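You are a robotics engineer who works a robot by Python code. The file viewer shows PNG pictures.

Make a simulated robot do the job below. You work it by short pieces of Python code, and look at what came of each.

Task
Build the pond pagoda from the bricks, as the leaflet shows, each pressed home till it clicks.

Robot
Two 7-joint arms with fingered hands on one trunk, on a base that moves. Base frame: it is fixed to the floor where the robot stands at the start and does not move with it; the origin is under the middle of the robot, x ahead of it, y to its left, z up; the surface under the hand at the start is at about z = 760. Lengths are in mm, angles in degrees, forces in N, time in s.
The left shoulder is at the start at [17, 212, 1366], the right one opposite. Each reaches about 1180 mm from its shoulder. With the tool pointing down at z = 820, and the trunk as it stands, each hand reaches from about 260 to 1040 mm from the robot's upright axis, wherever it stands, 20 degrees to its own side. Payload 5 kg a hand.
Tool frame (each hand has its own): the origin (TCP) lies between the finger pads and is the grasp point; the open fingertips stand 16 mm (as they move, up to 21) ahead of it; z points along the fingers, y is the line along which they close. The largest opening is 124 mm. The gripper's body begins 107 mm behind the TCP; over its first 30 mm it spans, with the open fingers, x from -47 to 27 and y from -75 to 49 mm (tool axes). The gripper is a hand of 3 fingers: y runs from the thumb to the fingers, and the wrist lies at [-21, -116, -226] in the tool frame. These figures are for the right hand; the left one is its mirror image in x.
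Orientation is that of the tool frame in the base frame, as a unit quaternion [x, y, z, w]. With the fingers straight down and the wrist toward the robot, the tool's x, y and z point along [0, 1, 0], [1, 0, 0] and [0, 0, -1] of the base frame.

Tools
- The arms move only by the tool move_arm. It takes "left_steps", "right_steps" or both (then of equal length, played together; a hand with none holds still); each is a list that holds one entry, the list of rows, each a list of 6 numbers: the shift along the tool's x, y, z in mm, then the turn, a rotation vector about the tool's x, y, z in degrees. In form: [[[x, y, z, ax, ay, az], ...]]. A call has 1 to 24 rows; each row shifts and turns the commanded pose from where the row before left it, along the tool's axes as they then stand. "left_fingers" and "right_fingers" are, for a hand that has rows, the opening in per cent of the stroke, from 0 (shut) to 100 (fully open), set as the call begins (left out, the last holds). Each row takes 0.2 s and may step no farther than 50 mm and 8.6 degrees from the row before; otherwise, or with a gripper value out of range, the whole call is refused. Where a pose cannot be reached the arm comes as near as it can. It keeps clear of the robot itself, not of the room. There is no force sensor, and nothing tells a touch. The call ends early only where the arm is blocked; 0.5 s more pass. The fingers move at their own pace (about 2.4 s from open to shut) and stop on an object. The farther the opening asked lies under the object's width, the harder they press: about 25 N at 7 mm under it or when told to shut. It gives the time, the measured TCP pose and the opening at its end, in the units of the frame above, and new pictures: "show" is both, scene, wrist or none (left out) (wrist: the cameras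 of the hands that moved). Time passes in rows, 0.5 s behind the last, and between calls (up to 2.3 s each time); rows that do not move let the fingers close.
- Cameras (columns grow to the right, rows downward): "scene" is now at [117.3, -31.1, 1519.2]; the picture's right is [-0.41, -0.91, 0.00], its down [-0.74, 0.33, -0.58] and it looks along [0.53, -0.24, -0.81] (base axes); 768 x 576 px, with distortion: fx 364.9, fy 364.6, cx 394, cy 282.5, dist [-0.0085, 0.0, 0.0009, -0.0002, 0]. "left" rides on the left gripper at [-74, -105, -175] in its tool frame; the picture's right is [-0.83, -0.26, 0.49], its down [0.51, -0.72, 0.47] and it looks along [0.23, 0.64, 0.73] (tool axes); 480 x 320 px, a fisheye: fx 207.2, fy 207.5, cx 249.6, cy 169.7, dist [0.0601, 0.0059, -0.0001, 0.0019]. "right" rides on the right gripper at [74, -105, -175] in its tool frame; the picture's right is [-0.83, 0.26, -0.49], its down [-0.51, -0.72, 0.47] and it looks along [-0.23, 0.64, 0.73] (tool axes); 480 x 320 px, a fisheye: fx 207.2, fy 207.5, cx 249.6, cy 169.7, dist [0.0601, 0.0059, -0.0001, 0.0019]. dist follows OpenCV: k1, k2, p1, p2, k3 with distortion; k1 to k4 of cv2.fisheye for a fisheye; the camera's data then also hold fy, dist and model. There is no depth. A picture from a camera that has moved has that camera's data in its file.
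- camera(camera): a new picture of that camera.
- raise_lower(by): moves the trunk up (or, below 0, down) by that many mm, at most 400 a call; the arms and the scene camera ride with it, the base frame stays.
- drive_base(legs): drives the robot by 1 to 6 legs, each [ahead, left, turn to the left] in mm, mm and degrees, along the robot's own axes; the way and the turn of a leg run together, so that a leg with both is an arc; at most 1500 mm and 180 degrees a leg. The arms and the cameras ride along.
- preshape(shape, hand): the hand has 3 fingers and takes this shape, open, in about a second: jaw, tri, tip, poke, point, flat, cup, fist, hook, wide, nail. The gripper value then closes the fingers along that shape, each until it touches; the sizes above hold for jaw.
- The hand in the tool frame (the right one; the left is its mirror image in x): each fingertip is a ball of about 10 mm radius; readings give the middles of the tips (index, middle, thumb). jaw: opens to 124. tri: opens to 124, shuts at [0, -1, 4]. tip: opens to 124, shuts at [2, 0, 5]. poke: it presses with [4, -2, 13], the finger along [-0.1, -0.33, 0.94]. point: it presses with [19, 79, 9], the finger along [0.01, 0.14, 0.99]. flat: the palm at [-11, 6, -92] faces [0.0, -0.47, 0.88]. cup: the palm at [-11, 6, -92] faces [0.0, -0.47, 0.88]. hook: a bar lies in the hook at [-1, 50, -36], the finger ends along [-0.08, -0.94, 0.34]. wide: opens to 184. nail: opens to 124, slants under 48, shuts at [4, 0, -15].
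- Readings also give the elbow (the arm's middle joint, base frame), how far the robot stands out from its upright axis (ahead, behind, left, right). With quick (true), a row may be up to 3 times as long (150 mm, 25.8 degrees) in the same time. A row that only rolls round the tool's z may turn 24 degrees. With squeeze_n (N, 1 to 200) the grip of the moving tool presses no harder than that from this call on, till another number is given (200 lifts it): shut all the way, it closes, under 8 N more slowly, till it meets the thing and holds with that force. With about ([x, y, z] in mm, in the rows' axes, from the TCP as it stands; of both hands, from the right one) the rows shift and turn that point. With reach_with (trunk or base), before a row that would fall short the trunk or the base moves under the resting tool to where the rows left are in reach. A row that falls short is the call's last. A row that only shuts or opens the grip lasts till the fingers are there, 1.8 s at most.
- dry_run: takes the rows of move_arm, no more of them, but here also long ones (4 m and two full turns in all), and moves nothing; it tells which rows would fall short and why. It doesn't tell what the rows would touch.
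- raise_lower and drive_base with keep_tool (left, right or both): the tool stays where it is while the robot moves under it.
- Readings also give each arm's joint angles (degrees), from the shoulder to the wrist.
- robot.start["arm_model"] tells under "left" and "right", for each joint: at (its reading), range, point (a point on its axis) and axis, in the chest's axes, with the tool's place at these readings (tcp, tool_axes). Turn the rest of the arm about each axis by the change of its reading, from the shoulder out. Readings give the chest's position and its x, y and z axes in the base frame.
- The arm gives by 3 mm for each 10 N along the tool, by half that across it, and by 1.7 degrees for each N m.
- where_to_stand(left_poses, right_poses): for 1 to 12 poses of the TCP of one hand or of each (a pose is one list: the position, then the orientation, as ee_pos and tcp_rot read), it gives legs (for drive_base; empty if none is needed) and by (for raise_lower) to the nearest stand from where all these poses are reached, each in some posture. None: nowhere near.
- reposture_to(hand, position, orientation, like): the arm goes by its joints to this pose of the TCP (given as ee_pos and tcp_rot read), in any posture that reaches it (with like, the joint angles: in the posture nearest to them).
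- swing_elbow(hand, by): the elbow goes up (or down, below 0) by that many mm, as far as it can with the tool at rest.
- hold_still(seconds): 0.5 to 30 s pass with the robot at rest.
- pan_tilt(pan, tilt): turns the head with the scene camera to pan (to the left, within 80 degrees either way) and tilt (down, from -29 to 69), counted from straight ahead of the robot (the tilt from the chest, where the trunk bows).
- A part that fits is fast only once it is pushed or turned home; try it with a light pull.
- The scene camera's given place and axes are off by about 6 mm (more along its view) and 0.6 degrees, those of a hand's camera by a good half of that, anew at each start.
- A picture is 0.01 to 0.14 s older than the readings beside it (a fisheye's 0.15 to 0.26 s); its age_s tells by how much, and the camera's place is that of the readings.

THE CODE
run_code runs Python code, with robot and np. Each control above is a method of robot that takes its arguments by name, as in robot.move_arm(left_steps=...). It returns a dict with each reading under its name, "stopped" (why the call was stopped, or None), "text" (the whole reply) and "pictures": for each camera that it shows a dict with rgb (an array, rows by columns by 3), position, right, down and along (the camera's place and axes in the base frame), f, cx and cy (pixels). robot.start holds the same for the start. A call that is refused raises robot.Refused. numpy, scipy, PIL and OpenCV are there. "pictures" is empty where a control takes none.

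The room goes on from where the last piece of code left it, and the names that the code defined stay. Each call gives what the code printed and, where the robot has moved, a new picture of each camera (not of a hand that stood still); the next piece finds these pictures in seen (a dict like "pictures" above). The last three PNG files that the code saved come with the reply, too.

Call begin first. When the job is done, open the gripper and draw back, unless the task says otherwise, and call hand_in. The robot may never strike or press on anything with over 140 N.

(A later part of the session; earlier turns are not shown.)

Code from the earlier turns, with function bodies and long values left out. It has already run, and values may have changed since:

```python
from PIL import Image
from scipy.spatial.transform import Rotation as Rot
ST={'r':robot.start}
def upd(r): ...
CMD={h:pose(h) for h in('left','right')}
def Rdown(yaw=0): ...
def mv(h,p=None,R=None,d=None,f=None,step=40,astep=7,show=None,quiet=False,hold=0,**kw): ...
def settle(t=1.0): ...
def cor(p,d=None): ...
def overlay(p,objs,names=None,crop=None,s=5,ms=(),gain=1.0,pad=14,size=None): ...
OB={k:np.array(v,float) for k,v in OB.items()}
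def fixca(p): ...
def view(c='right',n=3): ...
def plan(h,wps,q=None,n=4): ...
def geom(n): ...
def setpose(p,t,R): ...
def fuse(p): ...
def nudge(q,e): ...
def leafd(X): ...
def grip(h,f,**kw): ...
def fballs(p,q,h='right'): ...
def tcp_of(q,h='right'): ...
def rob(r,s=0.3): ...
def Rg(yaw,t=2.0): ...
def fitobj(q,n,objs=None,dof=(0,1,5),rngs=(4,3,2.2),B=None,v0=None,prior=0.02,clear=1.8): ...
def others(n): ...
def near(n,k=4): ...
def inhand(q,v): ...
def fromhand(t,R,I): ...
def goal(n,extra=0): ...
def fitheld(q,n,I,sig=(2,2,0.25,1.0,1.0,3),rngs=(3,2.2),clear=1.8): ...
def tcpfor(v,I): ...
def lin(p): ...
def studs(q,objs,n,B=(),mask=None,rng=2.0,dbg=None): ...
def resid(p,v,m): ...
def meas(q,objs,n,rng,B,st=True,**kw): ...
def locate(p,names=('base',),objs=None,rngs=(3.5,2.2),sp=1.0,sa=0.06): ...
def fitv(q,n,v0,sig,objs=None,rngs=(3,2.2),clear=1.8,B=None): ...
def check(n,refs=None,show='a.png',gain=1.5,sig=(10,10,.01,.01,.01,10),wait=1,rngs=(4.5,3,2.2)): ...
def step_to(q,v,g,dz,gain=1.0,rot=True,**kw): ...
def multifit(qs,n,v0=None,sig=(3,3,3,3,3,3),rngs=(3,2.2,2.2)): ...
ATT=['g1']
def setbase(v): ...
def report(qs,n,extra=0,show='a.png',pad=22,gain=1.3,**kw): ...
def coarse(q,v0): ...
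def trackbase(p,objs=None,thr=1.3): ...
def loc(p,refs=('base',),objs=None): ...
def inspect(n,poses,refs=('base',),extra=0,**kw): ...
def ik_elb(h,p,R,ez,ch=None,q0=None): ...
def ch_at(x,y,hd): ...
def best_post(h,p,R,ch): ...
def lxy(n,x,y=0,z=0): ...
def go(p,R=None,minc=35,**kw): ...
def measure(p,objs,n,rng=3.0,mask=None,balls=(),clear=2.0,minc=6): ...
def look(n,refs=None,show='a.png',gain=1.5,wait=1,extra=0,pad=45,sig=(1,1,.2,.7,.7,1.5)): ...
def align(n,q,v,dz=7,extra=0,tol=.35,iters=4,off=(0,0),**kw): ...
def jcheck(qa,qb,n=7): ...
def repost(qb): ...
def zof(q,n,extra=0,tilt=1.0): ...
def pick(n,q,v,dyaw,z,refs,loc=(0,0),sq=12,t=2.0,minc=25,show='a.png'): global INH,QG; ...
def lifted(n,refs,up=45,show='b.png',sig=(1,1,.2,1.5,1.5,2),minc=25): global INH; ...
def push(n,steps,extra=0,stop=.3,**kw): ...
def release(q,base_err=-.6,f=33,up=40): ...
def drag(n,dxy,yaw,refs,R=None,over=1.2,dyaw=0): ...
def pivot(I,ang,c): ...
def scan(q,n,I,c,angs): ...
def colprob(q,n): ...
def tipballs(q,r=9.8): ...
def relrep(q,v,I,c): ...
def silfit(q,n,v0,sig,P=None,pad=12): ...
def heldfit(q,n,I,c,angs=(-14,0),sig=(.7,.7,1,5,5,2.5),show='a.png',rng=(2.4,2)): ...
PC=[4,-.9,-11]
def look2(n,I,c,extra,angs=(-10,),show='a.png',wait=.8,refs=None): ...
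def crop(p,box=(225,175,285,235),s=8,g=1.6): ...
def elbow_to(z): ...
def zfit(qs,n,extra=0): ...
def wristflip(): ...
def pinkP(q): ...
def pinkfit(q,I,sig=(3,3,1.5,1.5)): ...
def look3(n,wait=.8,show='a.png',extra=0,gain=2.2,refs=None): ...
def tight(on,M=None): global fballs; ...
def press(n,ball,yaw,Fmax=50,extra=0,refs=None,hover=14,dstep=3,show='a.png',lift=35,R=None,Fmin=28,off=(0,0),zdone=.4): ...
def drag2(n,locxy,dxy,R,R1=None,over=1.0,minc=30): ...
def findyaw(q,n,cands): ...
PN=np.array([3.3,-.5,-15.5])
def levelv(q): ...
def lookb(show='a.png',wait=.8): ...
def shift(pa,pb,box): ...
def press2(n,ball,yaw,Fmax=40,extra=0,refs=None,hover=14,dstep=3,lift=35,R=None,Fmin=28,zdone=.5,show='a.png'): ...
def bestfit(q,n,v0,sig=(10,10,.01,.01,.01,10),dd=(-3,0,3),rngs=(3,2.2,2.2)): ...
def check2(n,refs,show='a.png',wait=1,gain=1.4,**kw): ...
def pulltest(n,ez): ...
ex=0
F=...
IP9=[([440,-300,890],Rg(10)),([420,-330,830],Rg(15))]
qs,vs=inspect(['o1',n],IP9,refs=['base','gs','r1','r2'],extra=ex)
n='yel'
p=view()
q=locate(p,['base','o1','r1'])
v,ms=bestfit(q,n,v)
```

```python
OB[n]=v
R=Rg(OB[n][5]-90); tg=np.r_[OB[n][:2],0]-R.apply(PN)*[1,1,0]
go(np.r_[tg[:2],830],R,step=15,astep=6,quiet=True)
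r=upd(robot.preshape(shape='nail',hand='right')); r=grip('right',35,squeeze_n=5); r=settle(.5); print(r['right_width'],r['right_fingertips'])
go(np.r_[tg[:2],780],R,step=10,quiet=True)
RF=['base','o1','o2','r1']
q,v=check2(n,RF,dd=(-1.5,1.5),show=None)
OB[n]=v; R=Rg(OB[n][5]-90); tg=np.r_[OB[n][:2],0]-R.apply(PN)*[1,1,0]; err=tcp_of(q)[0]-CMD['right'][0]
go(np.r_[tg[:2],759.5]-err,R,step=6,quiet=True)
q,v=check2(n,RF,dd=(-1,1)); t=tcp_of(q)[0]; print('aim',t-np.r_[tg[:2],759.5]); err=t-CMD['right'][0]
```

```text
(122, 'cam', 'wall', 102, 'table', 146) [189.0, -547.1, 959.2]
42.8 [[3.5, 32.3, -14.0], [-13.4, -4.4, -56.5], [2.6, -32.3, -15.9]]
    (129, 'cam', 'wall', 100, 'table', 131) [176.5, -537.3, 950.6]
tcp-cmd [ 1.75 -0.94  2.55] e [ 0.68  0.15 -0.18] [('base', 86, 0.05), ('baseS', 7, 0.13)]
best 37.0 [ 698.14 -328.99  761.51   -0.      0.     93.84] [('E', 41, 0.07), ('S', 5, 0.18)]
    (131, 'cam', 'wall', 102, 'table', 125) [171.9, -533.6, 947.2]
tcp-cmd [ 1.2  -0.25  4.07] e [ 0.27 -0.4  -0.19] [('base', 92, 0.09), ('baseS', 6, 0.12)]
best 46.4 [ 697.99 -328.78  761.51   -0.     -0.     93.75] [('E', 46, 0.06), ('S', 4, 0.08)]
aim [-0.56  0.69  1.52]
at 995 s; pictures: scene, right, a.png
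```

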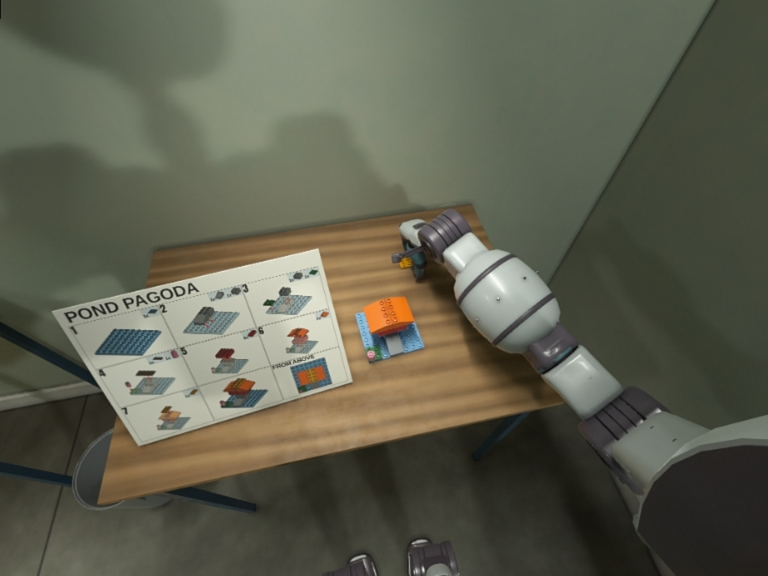

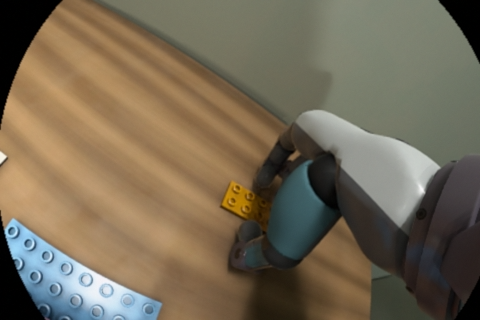

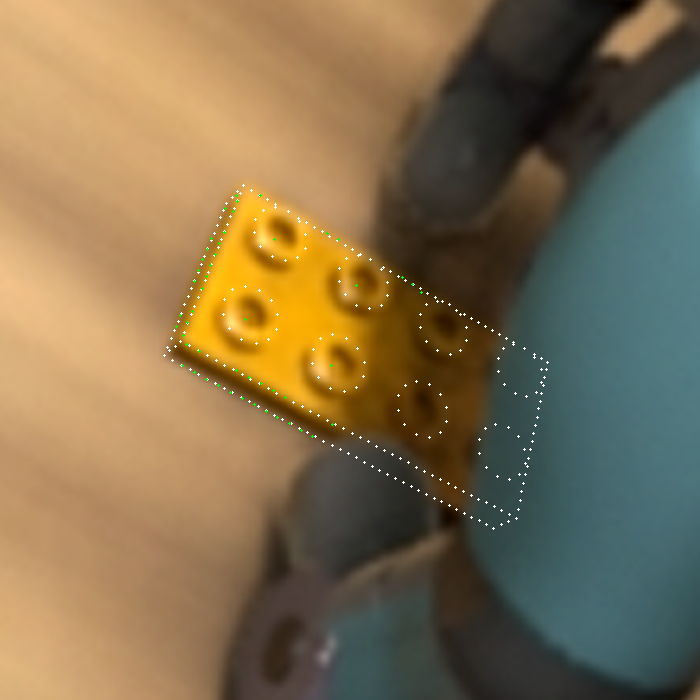

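```python
OB[n]=v; tg=np.r_[OB[n][:2],0]-R.apply(PN)*[1,1,0]
mv('right',np.r_[tg[:2],757]-err,step=3,quiet=True); settle(.6); q=locate(view(),RF); print('tcp',tcp_of(q)[0]-tg,'load',(tcp_of(q)[0]-CMD['right'][0]-err),q['r']['right_fingertips'])
mv('right',np.r_[tg[:2],754.4]-err,step=3,quiet=True); settle(.6); q=locate(view(),RF); print('tcp',tcp_of(q)[0]-tg,'load',(tcp_of(q)[0]-CMD['right'][0]-err),q['r']['right_fingertips'])
```

```text
tcp [ -0.3    0.39 756.76] load [-0.3   0.39 -0.24] [[3.5, 32.3, -14.0], [-13.4, -4.4, -56.5], [2.6, -32.3, -15.9]]
tcp [ -0.42   0.48 755.  ] load [-0.42  0.48  0.6 ] [[3.5, 32.3, -14.0], [-13.4, -4.4, -56.5], [2.8, -33.3, -15.8]]
at 998 s; pictures: scene, right
```

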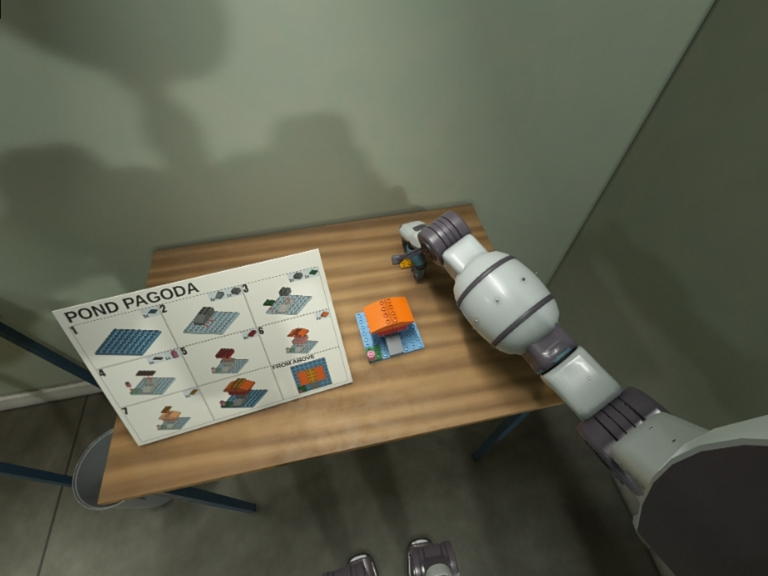

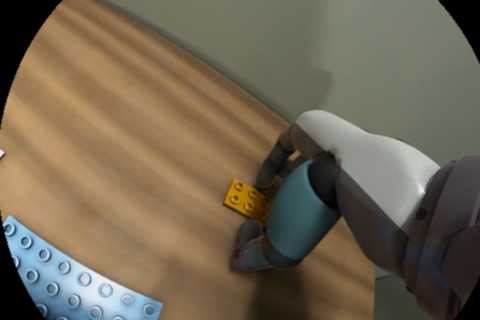

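```python
r=grip('right',0,squeeze_n=5); r=settle(1.5); print(r['right_width'],r['right_fingertips'])
q,v,k=check(n,refs=RF,sig=(3,3,1,2,2,3),wait=0,rngs=(3,2.2),show='b.png'); I0=inhand(q,v); print(I0[0],np.degrees((I0[1]).as_rotvec()))
mv('right',d=[0,0,4],step=2,quiet=True); mv('right',d=[0,0,10],step=5,quiet=True); settle(1)
p=view(); tt,RR=tcp_of(cor(fuse(p))); q=locate(p,RF,{**OB,n:fromhand(tt,RR,I0)}); print(p['r']['right_width'],p['r']['right_fingertips'])
Il=(np.array([I0[0][0],I0[0][1],-4.3]),I0[1])
v=heldfit(q,n,Il,PC,angs=(-20,-10,0,10)); print(v)
```

```text
24.2 [[5.6, 20.7, -14.7], [-12.4, -3.1, -67.7], [2.7, -25.3, -16.1]]
tcp [ 698.54 -331.78  755.65] -cmd [ 0.49 -0.03  5.32] e [0.34 0.24 0.  ] [('base', 92, 0.06), ('baseS', 6, 0.12)] 
   yel [ 696.61 -328.73  761.63   -0.19   -0.25   94.35] moved [-1.37  0.05  0.12 -0.19 -0.25  0.61] [('E', 42, 0.04), ('S', 2, 0.06)]
[ 3.16 -1.5  -6.05] [-178.03    1.09    0.56]
23.5 [[5.6, 20.7, -14.7], [-12.4, -3.1, -67.7], [2.7, -25.3, -16.1]]
   -20 score 7.5 [('E', 8, 0.09), ('S', 3, 0.45)] (array([  0.7 , -15.04,  -0.21]), array([-0.65, -0.32,  0.03]))
   -10 score 19.6 [('E', 26, 0.07), ('S', 3, 0.18)] (array([-0.16, -7.94, -0.02]), array([-0.5 ,  0.6 , -0.99]))
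   0 score 31.3 [('E', 41, 0.03), ('S', 3, 0.06)] (array([-0.38, -1.54, -1.28]), array([0.28, 0.33, 0.14]))
   10 score 16.1 [('E', 35, 0.17), ('S', 2, 0.43)] (array([ 9.38,  1.  , -1.08]), array([ 1.08,  1.94, -0.62]))
[ 696.96 -328.47  771.67   -0.48    1.33   95.57]
at 1002 s; pictures: scene, right, b.png, a.png
```

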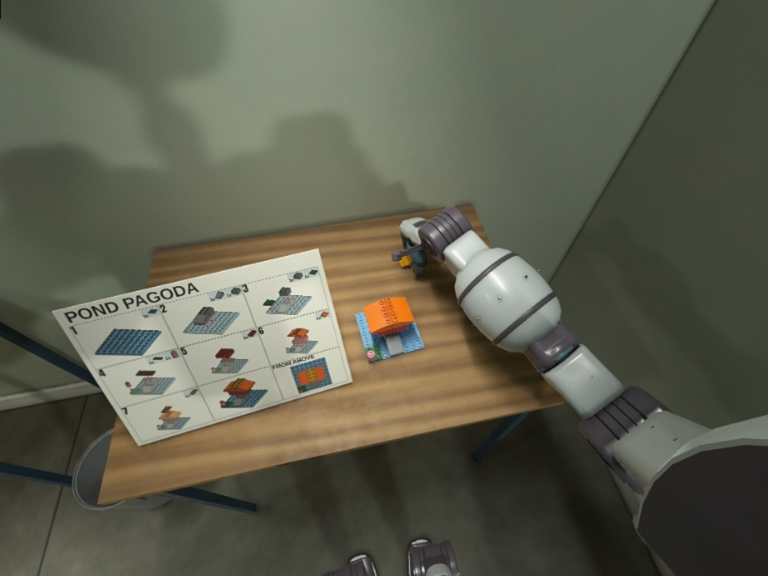

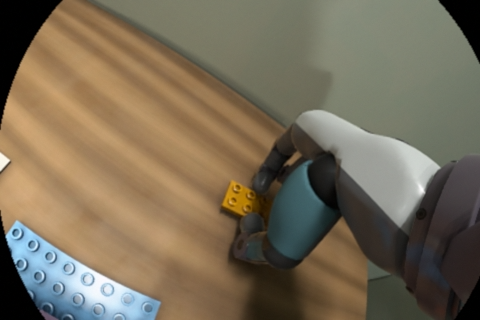

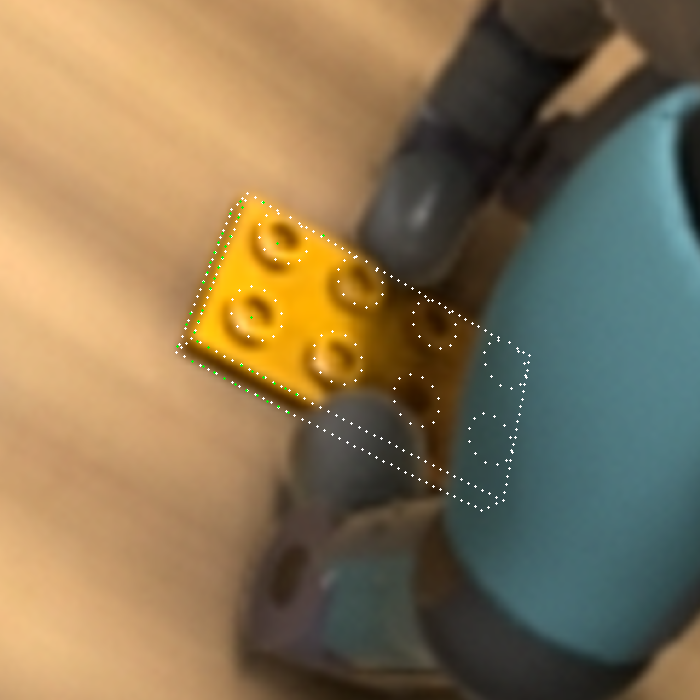

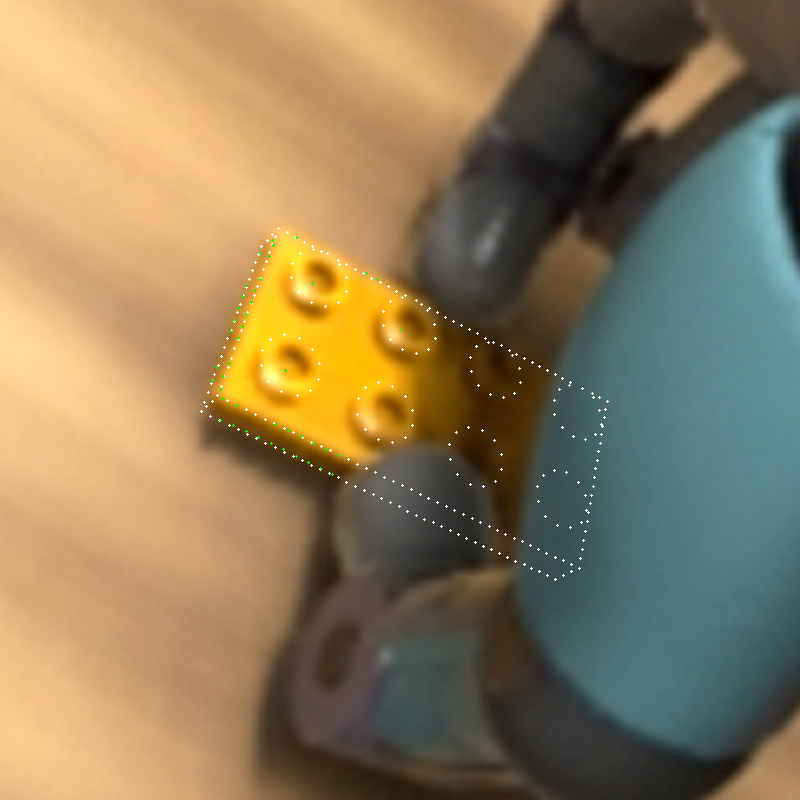

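```python
Il=(Il[0]+[.28,.33,.1],Rot.from_euler('z',-.9,degrees=True)*Il[1])
go(CMD['right'][0]+[0,0,120],step=10,quiet=True)
for e_ in (0,180,-180):
    tg,Rt=tcpfor(goal(n,e_),Il); print(e_,tg,Rt.apply([0,1,0]))
ex=180; tg,Rt=tcpfor(goal(n,ex),Il)
def boxclr(t,R,lo=(-37,-83,-159),hi=(31,80,13)):
    g=np.array(np.meshgrid(*[np.linspace(a,b,9) for a,b in zip(lo,hi)])).reshape(3,-1).T; d=leafd(t+R.apply(g)); return d.min().round(1),g[d.argmin()]
print(boxclr(tg,Rt),boxclr(tg+[0,0,35],Rt))
plan('right',[([650,-340,888],Rg(45)),([580,-290,888],Rg(85)),(tg+[0,0,35],Rt),(tg,Rt)])
```

```text
(125, 'cam', 'wall', 103, 'table', 125) [199.1, -550.7, 964.7]
0 [ 507.58 -234.17  846.97] [ 0.07 -1.    0.03]
180 [ 514.31 -231.09  846.97] [-0.07  1.    0.03]
-180 [ 514.31 -231.09  846.97] [-0.07  1.    0.03]
(np.float64(26.6), array([ 31.,  80., -30.])) (np.float64(25.3), array([31., 80., 13.]))
[ 650. -340.  888.] q [ 32.  37. -24. 104.  54. -69. -16.] e 0.0 elb [ 189. -631. 1011.] end (206, 'hand', 'wall', 168, 'table', 198) worst (148, 'cam')
[ 580. -290.  888.] q [ 37.  37. -30. 103.  76. -79. -51.] e 0.0 elb [ 213. -631. 1024.] end (99, 'fing', 'wall', 247, 'table', 184) worst (99, 'fing')
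[ 514.31 -231.09  881.97] q [ 34.  36. -35. 110.  74. -81. -51.] e 0.0 elb [ 202. -620. 1009.] end (14, 'fing', 'wall', 294, 'table', 169) worst (14, 'fing')
[ 514.31 -231.09  846.97] q [ 33.  35. -35. 107.  73. -78. -54.] e 0.0 elb [ 192. -616. 1001.] end (22, 'fing', 'wall', 294, 'table', 184) worst (15, 'fing')
at 1005 s; pictures: scene, right
```

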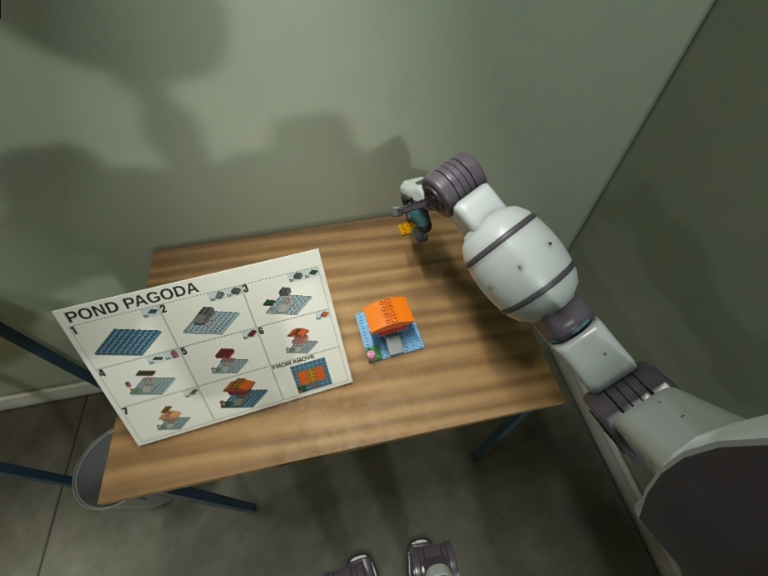

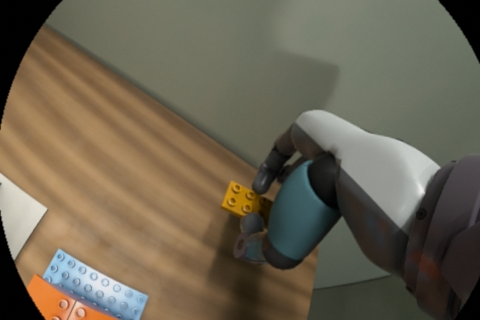

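```python
go([650,-340,888],Rg(45),step=15,astep=4,quiet=True)
go([580,-300,888],Rg(85),step=15,astep=4,quiet=True)
go(tg+[5,-30,32],Rt,step=12,astep=4,quiet=True,minc=25)
def lookb(show='a.png',wait=.8,angs=(-4,1)):
    settle(wait); p=view(); tt,RR=tcp_of(cor(fuse(p))); objs={**OB,n:fromhand(tt,RR,Il)}
    trackbase(p,objs,thr=2.5); objs={**OB,n:objs[n]}
    q=locate(p,['base']+ATT,objs); t,R=tcp_of(q); v=heldfit(q,n,Il,PC,angs=angs,show=None); vl=fromhand(t,R,Il); g=goal(n,ex)
    wrap=lambda d:np.r_[d[:5],(d[5]+180)%360-180]
    print('tcp-cmd',t-CMD['right'][0],'e',q['e'][:3],q['stat'],'\n   LEVEL OFF',wrap(vl-g),'ACTUAL',wrap(v-g),'w',p['r']['right_width'])
    if show: Image.fromarray(overlay(q,{**OB,n:v},[n,'o1','o2'],size=900,pad=30,ms=q['ms'],gain=1.2)).save(show)
    return q,vl,v
q,vl,v=lookb()
```

```text
(206, 'hand', 'wall', 168, 'table', 206) [191.9, -640.2, 1019.0]
    (106, 'fing', 'wall', 248, 'table', 198) [214.1, -647.3, 1035.5]
    (42, 'fing', 'wall', 280, 'table', 187) [197.9, -643.2, 1029.3]
   -4 score 24.7 [('E', 27, 0.05), ('S', 3, 0.05)] (array([-4.06, -4.55,  0.15]), array([ 0.13, -0.59, -0.05]))
   1 score 17.7 [('E', 20, 0.08), ('S', 3, 0.15)] (array([ 6.99, -4.58,  0.86]), array([ 0.15,  1.45, -0.66]))
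tcp-cmd [0.84 0.89 2.56] e [-0.01 -0.04 -0.67] [('base', 42, 0.11), ('baseS', 15, 0.17), ('gs', 22, 0.1), ('green', 7, 0.07), ('greenS', 3, 0.32), ('pink', 4, 0.11), ('pinkS', 1, 0.14), ('o1', 3, 0.05), ('o2', 25, 0.08)] 
   LEVEL OFF [  5.83 -29.09  34.56   0.15   0.07  -0.15] ACTUAL [  6.24 -29.19  34.67  -3.81   4.7   -0.58] w 23.4
at 1013 s; pictures: scene, right, a.png
```

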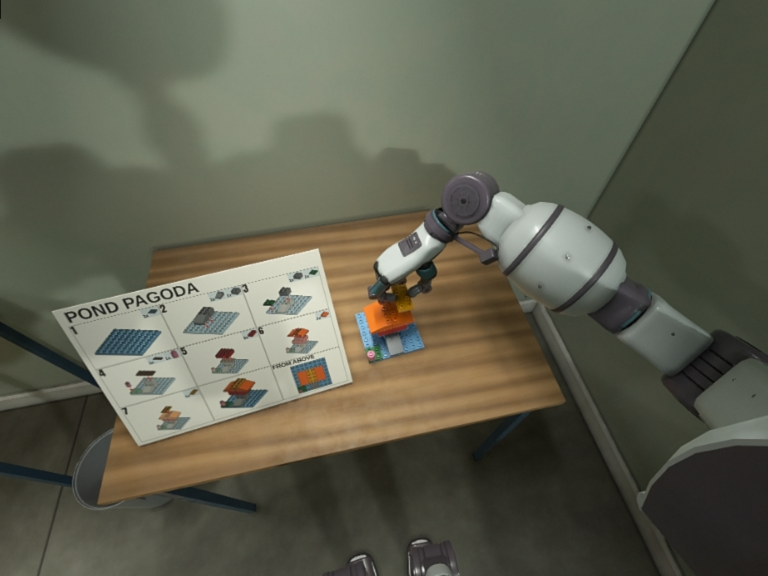

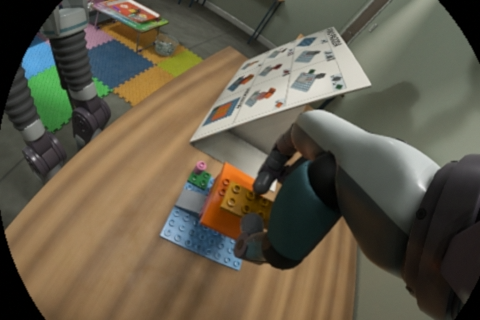

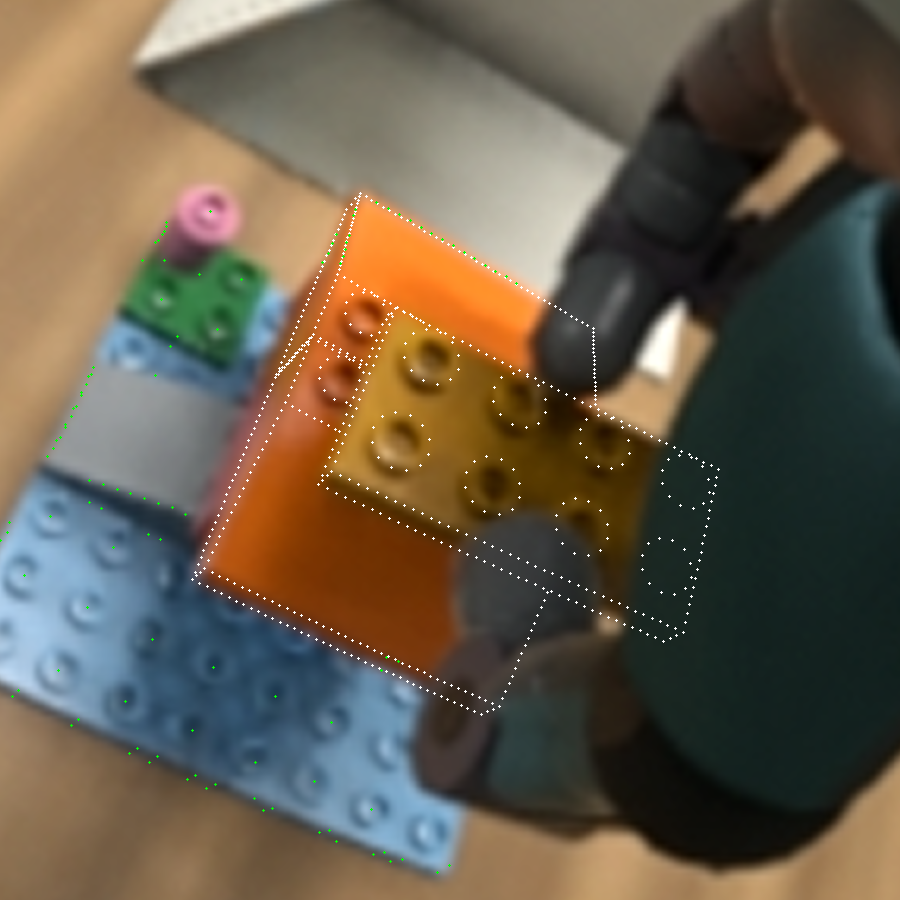

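```python
step_to(q,vl,goal(n,ex),20,rot=False); q,vl,v=lookb(show=None)
step_to(q,vl,goal(n,ex),9,rot=False); q,vl,v=lookb()
```

```text
-4 score 14.1 [('E', 9, 0.09), ('S', 3, 0.02)] (array([-2.31, -4.72, -0.02]), array([ 0.25, -0.56,  0.37]))
   1 score 8.1 [('E', 14, 0.17), ('S', 3, 0.09)] (array([1.  , 1.23, 1.99]), array([0.63, 0.09, 0.89]))
tcp-cmd [0.84 0.01 3.45] e [ 1.17 -0.64 -0.3 ] [('base', 45, 0.11), ('baseS', 15, 0.23), ('gs', 14, 0.05), ('green', 9, 0.03), ('greenS', 3, 0.22), ('pink', 6, 0.18), ('pinkS', 1, 0.15), ('r1', 8, 0.1), ('r2', 6, 0.24), ('o1', 35, 0.08), ('o2', 27, 0.07)] 
   LEVEL OFF [-0.   -0.87 20.89  0.17  0.07 -0.11] ACTUAL [ 0.33 -1.13 20.58 -2.02  4.84 -0.32] w 23.2
   -4 score 14.9 [('E', 5, 0.04), ('S', 4, 0.09)] (array([-2.07, -5.72, -0.05]), array([ 0.16, -0.44,  0.25]))
   1 score 8.6 [('E', 14, 0.22), ('S', 3, 0.13)] (array([ 2.65, -2.93,  1.1 ]), array([ 0.42,  1.05, -0.32]))
tcp-cmd [ 1.02 -0.51  3.57] e [ 0.57 -0.61 -0.49] [('base', 50, 0.09), ('baseS', 17, 0.24), ('gs', 15, 0.08), ('green', 10, 0.07), ('greenS', 3, 0.35), ('pink', 7, 0.16), ('pinkS', 1, 0.1), ('r1', 9, 0.14), ('r2', 12, 0.07), ('o1', 32, 0.1), ('o2', 29, 0.08)] 
   LEVEL OFF [ 0.17 -0.51  9.12  0.16  0.13 -0.18] ACTUAL [ 0.7  -0.66  8.96 -1.76  5.9  -0.41] w 23.2
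at 1017 s; pictures: scene, right, a.png
```

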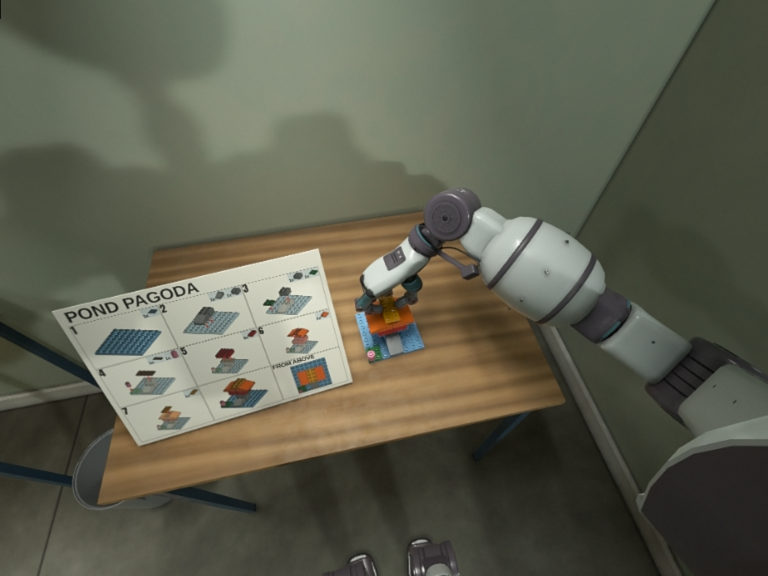

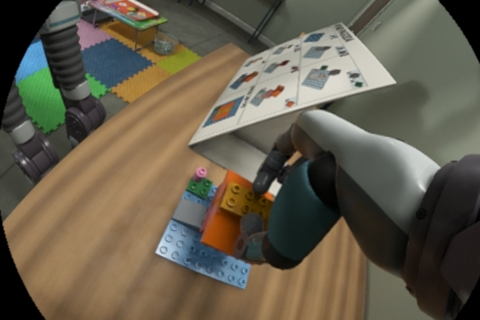

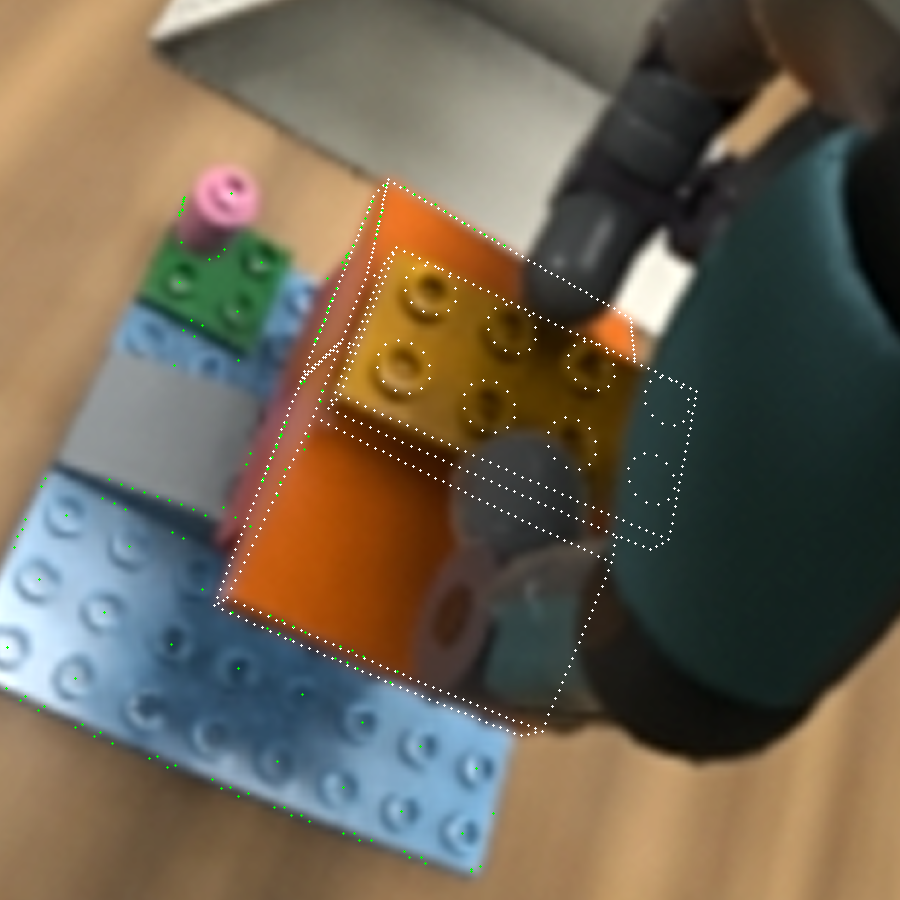

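```python
mv('right',d=[-.25,.65,-3],step=2,quiet=True); q,vl,v=lookb(show='b.png'); err0=tcp_of(q)[0]-CMD['right'][0]
d=(vl-goal(n,ex))[:2]; d=d if np.abs(d).max()>.35 else d*0
mv('right',d=[-d[0]*.7,-d[1]*.7,-2.8],step=2,quiet=True); q,vl,v=lookb()
```

```text
-4 score 16.2 [('E', 9, 0.14), ('S', 4, 0.11)] (array([-1.63, -5.32, -0.05]), array([ 0.1 , -0.41, -0.04]))
   1 score 16.6 [('E', 11, 0.12), ('S', 4, 0.06)] (array([-2.83, -4.52, -0.55]), array([ 0.36, -0.58, -0.3 ]))
tcp-cmd [ 0.5  -0.08  4.49] e [ 0.35  0.17 -0.64] [('base', 50, 0.11), ('baseS', 19, 0.19), ('gs', 17, 0.05), ('green', 10, 0.04), ('greenS', 3, 0.29), ('pink', 7, 0.17), ('pinkS', 1, 0.16), ('r1', 11, 0.13), ('r2', 12, 0.06), ('o1', 33, 0.07), ('o2', 29, 0.09)] 
   LEVEL OFF [-0.6   0.57  7.04  0.17  0.05 -0.18] ACTUAL [-0.41  0.33  7.4  -2.53  4.67  0.13] w 23.2
   -4 score 13.9 [('E', 4, 0.07), ('S', 4, 0.09)] (array([-1.25, -0.44, -0.69]), array([-0.4 , -0.17, -0.28]))
   1 score 15.3 [('E', 5, 0.04), ('S', 4, 0.09)] (array([-1.38, -0.24, -0.73]), array([-0.29, -0.25, -0.4 ]))
tcp-cmd [ 0.63 -0.07  4.1 ] e [ 1.09  0.68 -0.38] [('base', 50, 0.1), ('baseS', 18, 0.21), ('gs', 17, 0.07), ('green', 10, 0.06), ('greenS', 3, 0.12), ('pink', 7, 0.18), ('pinkS', 1, 0.09), ('r1', 12, 0.1), ('r2', 12, 0.13), ('o1', 27, 0.07), ('o2', 31, 0.1)] 
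   LEVEL OFF [-0.05  0.18  3.85  0.15  0.1  -0.16] ACTUAL [ 0.27  0.11  4.25 -1.21  0.41  0.57] w 23.2
at 1020 s; pictures: scene, right, b.png, a.png
```

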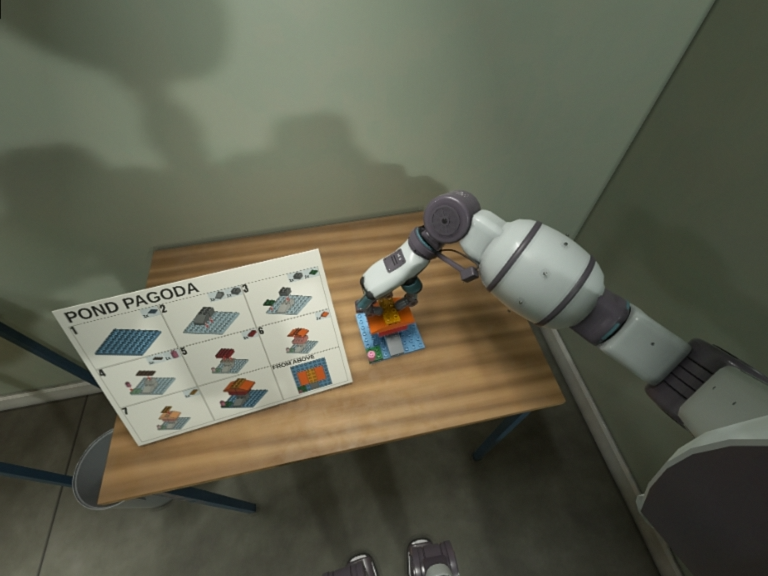

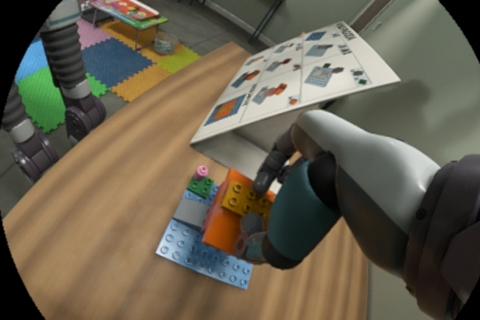

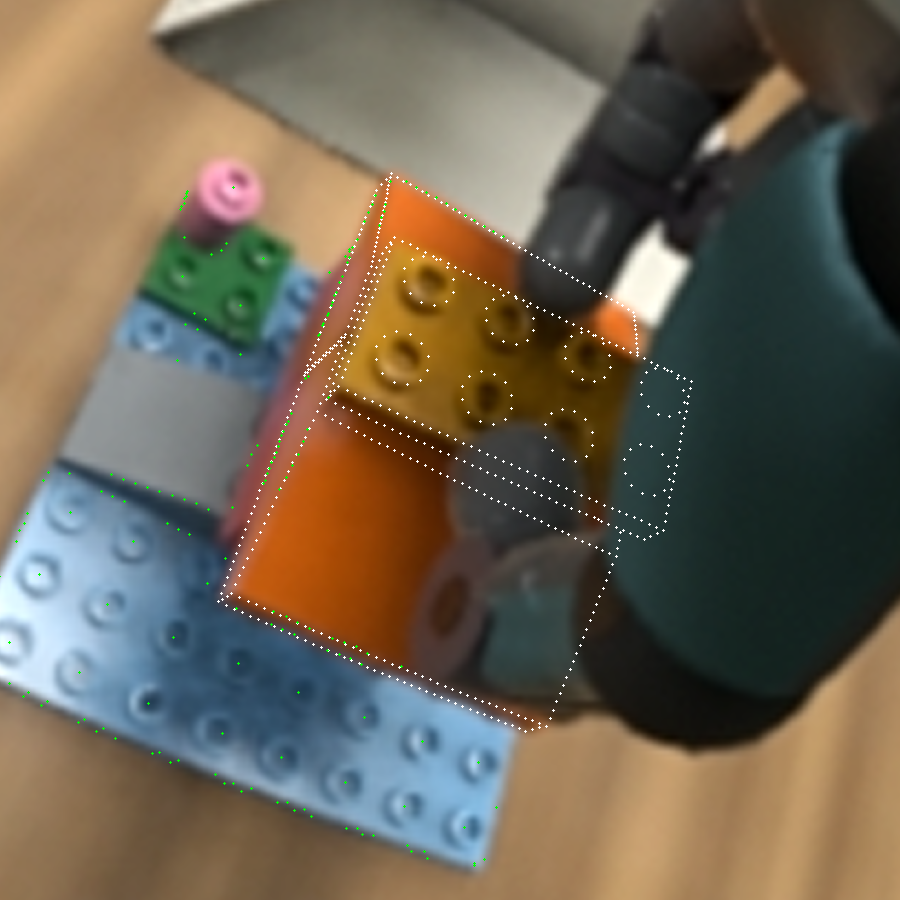

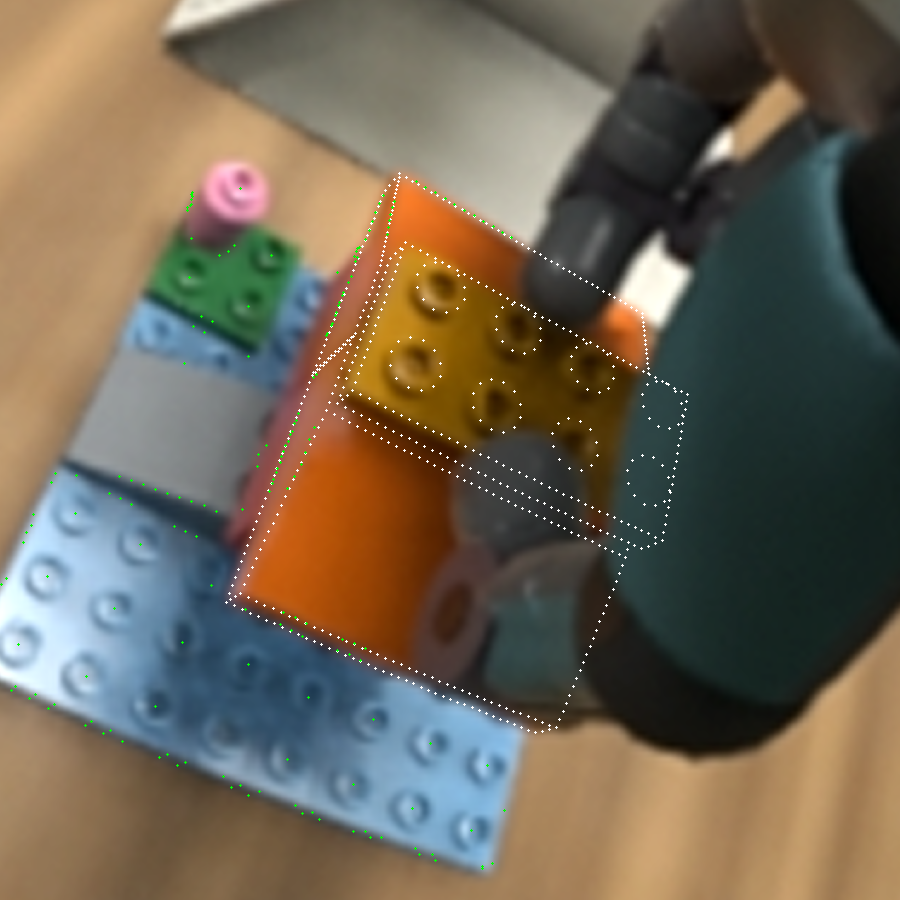

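```python
mv('right',d=[0,0,-2.6],step=2,quiet=True); q,vl,v=lookb(show=None); ez=(tcp_of(q)[0]-CMD['right'][0]-err0)[2]; print('load',ez*3.33)
mv('right',d=[0,0,max(0,ez-.3)],step=1.5,quiet=True,hold=2)
r=grip('right',29); r=settle(.5); print(r['right_width'])
mv('right',d=[0,0,8],step=2,quiet=True); mv('right',d=[0,0,17],step=6,quiet=True)
OB[n]=goal(n,ex)+[0,0,3,0,0,0]
settle(.8); p=view(); trackbase(p,thr=2.2); q=locate(p,['base']+ATT)
v,ms,st=fitv(q,n,OB[n],(1,1,1,3,3,3)); print(v-goal(n,ex),st,q['e'])
Image.fromarray(overlay(q,{**OB,n:v},[n],size=800,pad=25,ms=ms,gain=1.4)).save('a.png')
```

```text
-4 score 20.9 [('E', 13, 0.05), ('S', 4, 0.1)] (array([-2.34, -0.21,  0.31]), array([-0.41, -0.04, -0.55]))
   1 score 14.7 [('E', 4, 0.02), ('S', 4, 0.04)] (array([-0.83,  0.9 , -0.59]), array([-0.28,  0.12, -0.63]))
tcp-cmd [ 0.72 -0.15  5.6 ] e [ 0.5   0.43 -0.65] [('base', 50, 0.14), ('baseS', 19, 0.25), ('gs', 17, 0.07), ('green', 10, 0.06), ('greenS', 3, 0.34), ('pink', 7, 0.17), ('pinkS', 1, 0.15), ('r1', 12, 0.11), ('r2', 12, 0.05), ('o1', 28, 0.09), ('o2', 32, 0.07)] 
   LEVEL OFF [ 0.04  0.1   2.75  0.18  0.11 -0.15] ACTUAL [ 0.45  0.35  3.31 -2.16  0.36 -0.45] w 24.3
load 3.70985302036392
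36.0
   PLATE NOT FOUND WELL (np.int64(7), 17) [-0.74  0.26 -0.34  0.    0.   -0.35]
[ 0.06  0.21  3.74  0.02 -0.12  0.25] [('E', 10, 0.09), ('S', 5, 0.07)] [ 0.91 -0.38  0.15 -0.   -0.02  0.  ]
at 1027 s; pictures: scene, right, a.png
```

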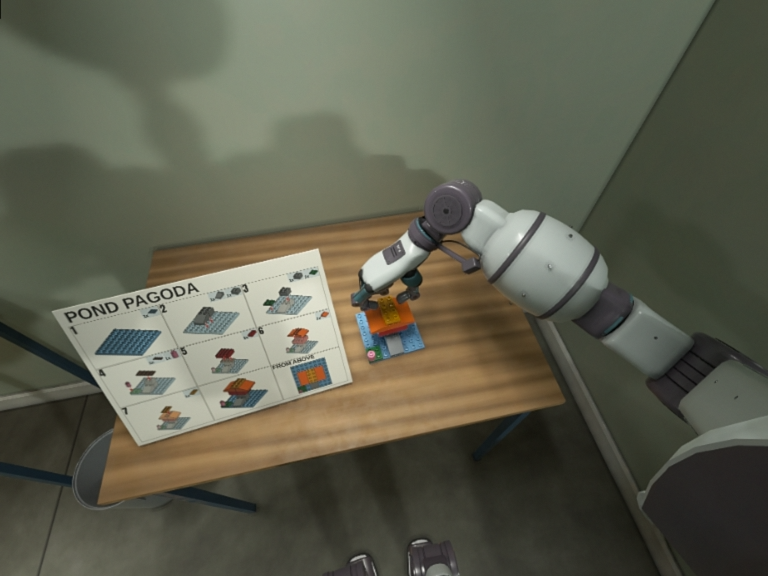

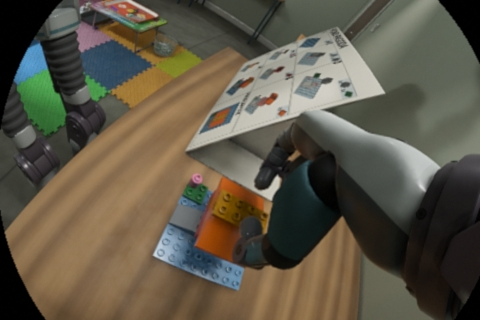

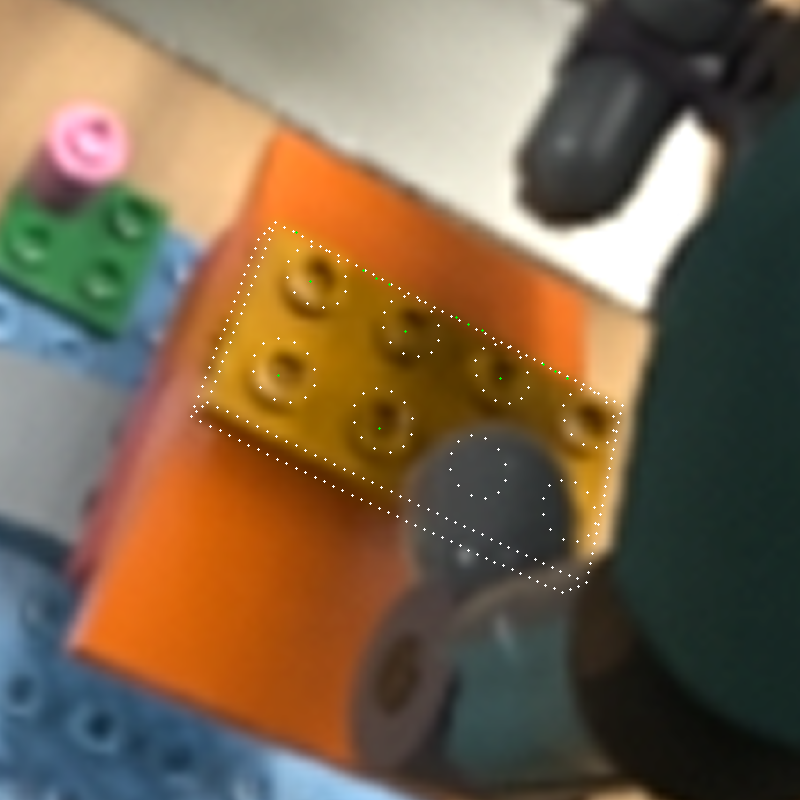

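```python
go(CMD['right'][0]+[10,-60,25],step=12,quiet=True,minc=10)
go([520,-320,905],Rg(45),step=20,astep=6,quiet=True)
r=upd(robot.preshape(shape='poke',hand='right')); r=grip('right',0,squeeze_n=200); r=settle(.5); print(r['right_fingertips'])
IP10=[([445,-305,900],Rg(10)),([425,-335,850],Rg(15))]
qs,vs=inspect([n],IP10,refs=['base','gs','r1','r2','o1','o2'],extra=ex); zfit(qs,n,ex); print(OB['base'])
```

```text
(73, 'fing', 'wall', 260, 'table', 204) [196.3, -664.8, 1041.4]
    (136, 'fing', 'wall', 243, 'table', 242) [107.5, -681.4, 1020.5]
[[5.5, 0.3, 4.0], [-13.5, -4.2, -56.0], [9.3, -4.4, -49.7]]
   PLATE NOT FOUND WELL (np.int64(7), 13) [-0.83  0.01 -0.   -0.    0.   -0.29]
[(array([ 0.34, -0.1 , -0.04]), [('base', 12, 0.22), ('baseS', 12, 0.2), ('gs', 4, 0.1), ('gsS', 1, 0.51), ('r1', 9, 0.18), ('r2', 8, 0.09), ('o1', 37, 0.1), ('o2', 37, 0.1)]), (array([ 0.07,  0.79, -0.02]), [('base', 21, 0.19), ('baseS', 19, 0.24), ('gs', 11, 0.09), ('gsS', 2, 0.47), ('r1', 19, 0.18), ('r2', 13, 0.14), ('o1', 47, 0.11), ('o2', 55, 0.07)])]
yel off goal [ 0.51  0.03  3.09 -0.62 -0.25 -0.19] [(12, 0.13), (8, 0.06), (14, 0.15), (8, 0.06)]
   yel z over home 3.62 [(14, 0.09), (8, 0.07)]
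   yel z over home 3.53 [(16, 0.14), (8, 0.11)]
[ 510.95 -232.63  761.51    0.      0.      5.43]
at 1038 s; pictures: scene, right, a.png
```

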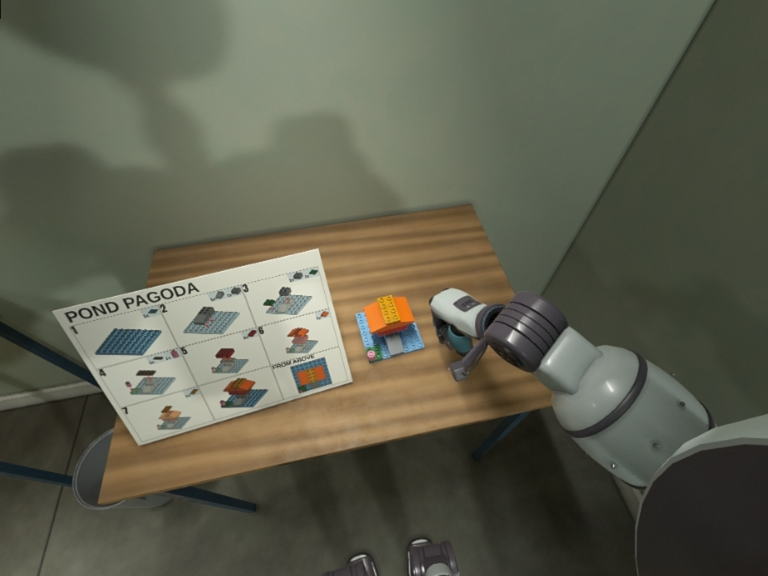

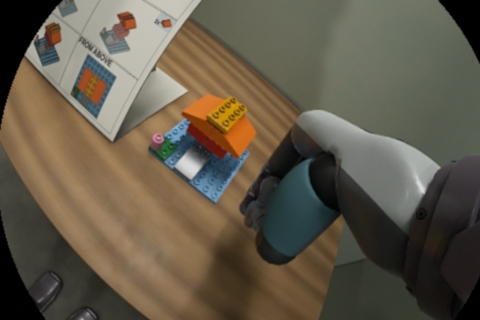

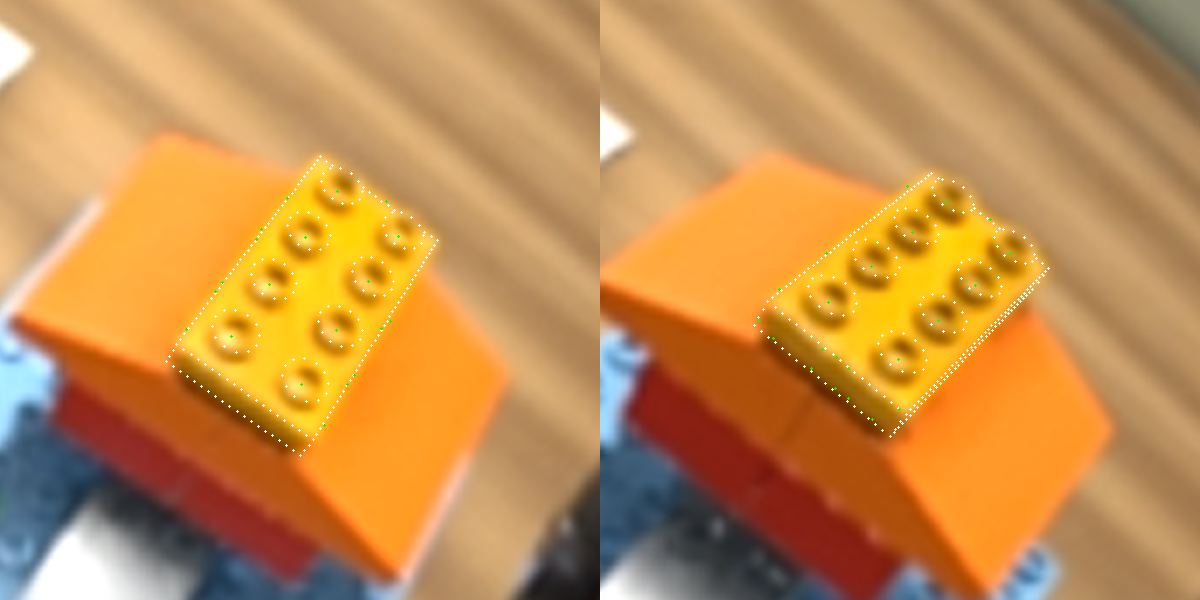

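```python
OB[n]=goal(n,ex)+[0,0,3.3,0,0,0]
go([440,-325,900],Rdown(20),step=20,astep=6,quiet=True)
go([512,-240,900],Rdown(30),step=20,astep=6,quiet=True)
h=press2(n,[0,0,6.4+9],30,Fmax=52,extra=ex,Fmin=44,dstep=2.5)
```

```text
(154, 'fing', 'wall', 266, 'table', 237) [19.0, -657.7, 990.6]
    (68, 'fing', 'wall', 296, 'table', 204) [121.4, -596.0, 964.7]
    (69, 'fing', 'wall', 295, 'table', 198) [117.6, -592.7, 961.0]
   PLATE NOT FOUND WELL (np.int64(6), 10) [-1.48  0.35  0.06  0.    0.   -0.14]
aim err [0.11 0.62 0.46] e [ 1.88  0.02 -0.91]
F 11 tip over home 5.86 bend [ 0.2 -0.6 -0.4] lat [0.99 1.09]
F 14 tip over home 4.26 bend [ 0.2 -0.6 -0.4] lat [0.49 1.59]
F 18 tip over home 3.76 bend [-0.2 -0.1 -1.1] lat [1.42 2.  ]
F 22 tip over home 2.56 bend [-1.  -1.3 -1.3] lat [2.39 0.6 ]
F 18 tip over home 1.56 bend [-0.1 -6.6 -3.8] lat [-5.45 -2.17]
F 28 tip over home 0.16 bend [-0.2 -5.6 -2.1] lat [-4.94 -1.05]
F 39 tip over home 0.26 bend [-0.6 -1.9 -1.4] lat [-2.93 -0.55]
F 50 tip over home 0.96 bend [-0.4 -1.  -1.1] lat [-0.95  0.07]
at 1059 s; pictures: scene, right, a.png
```

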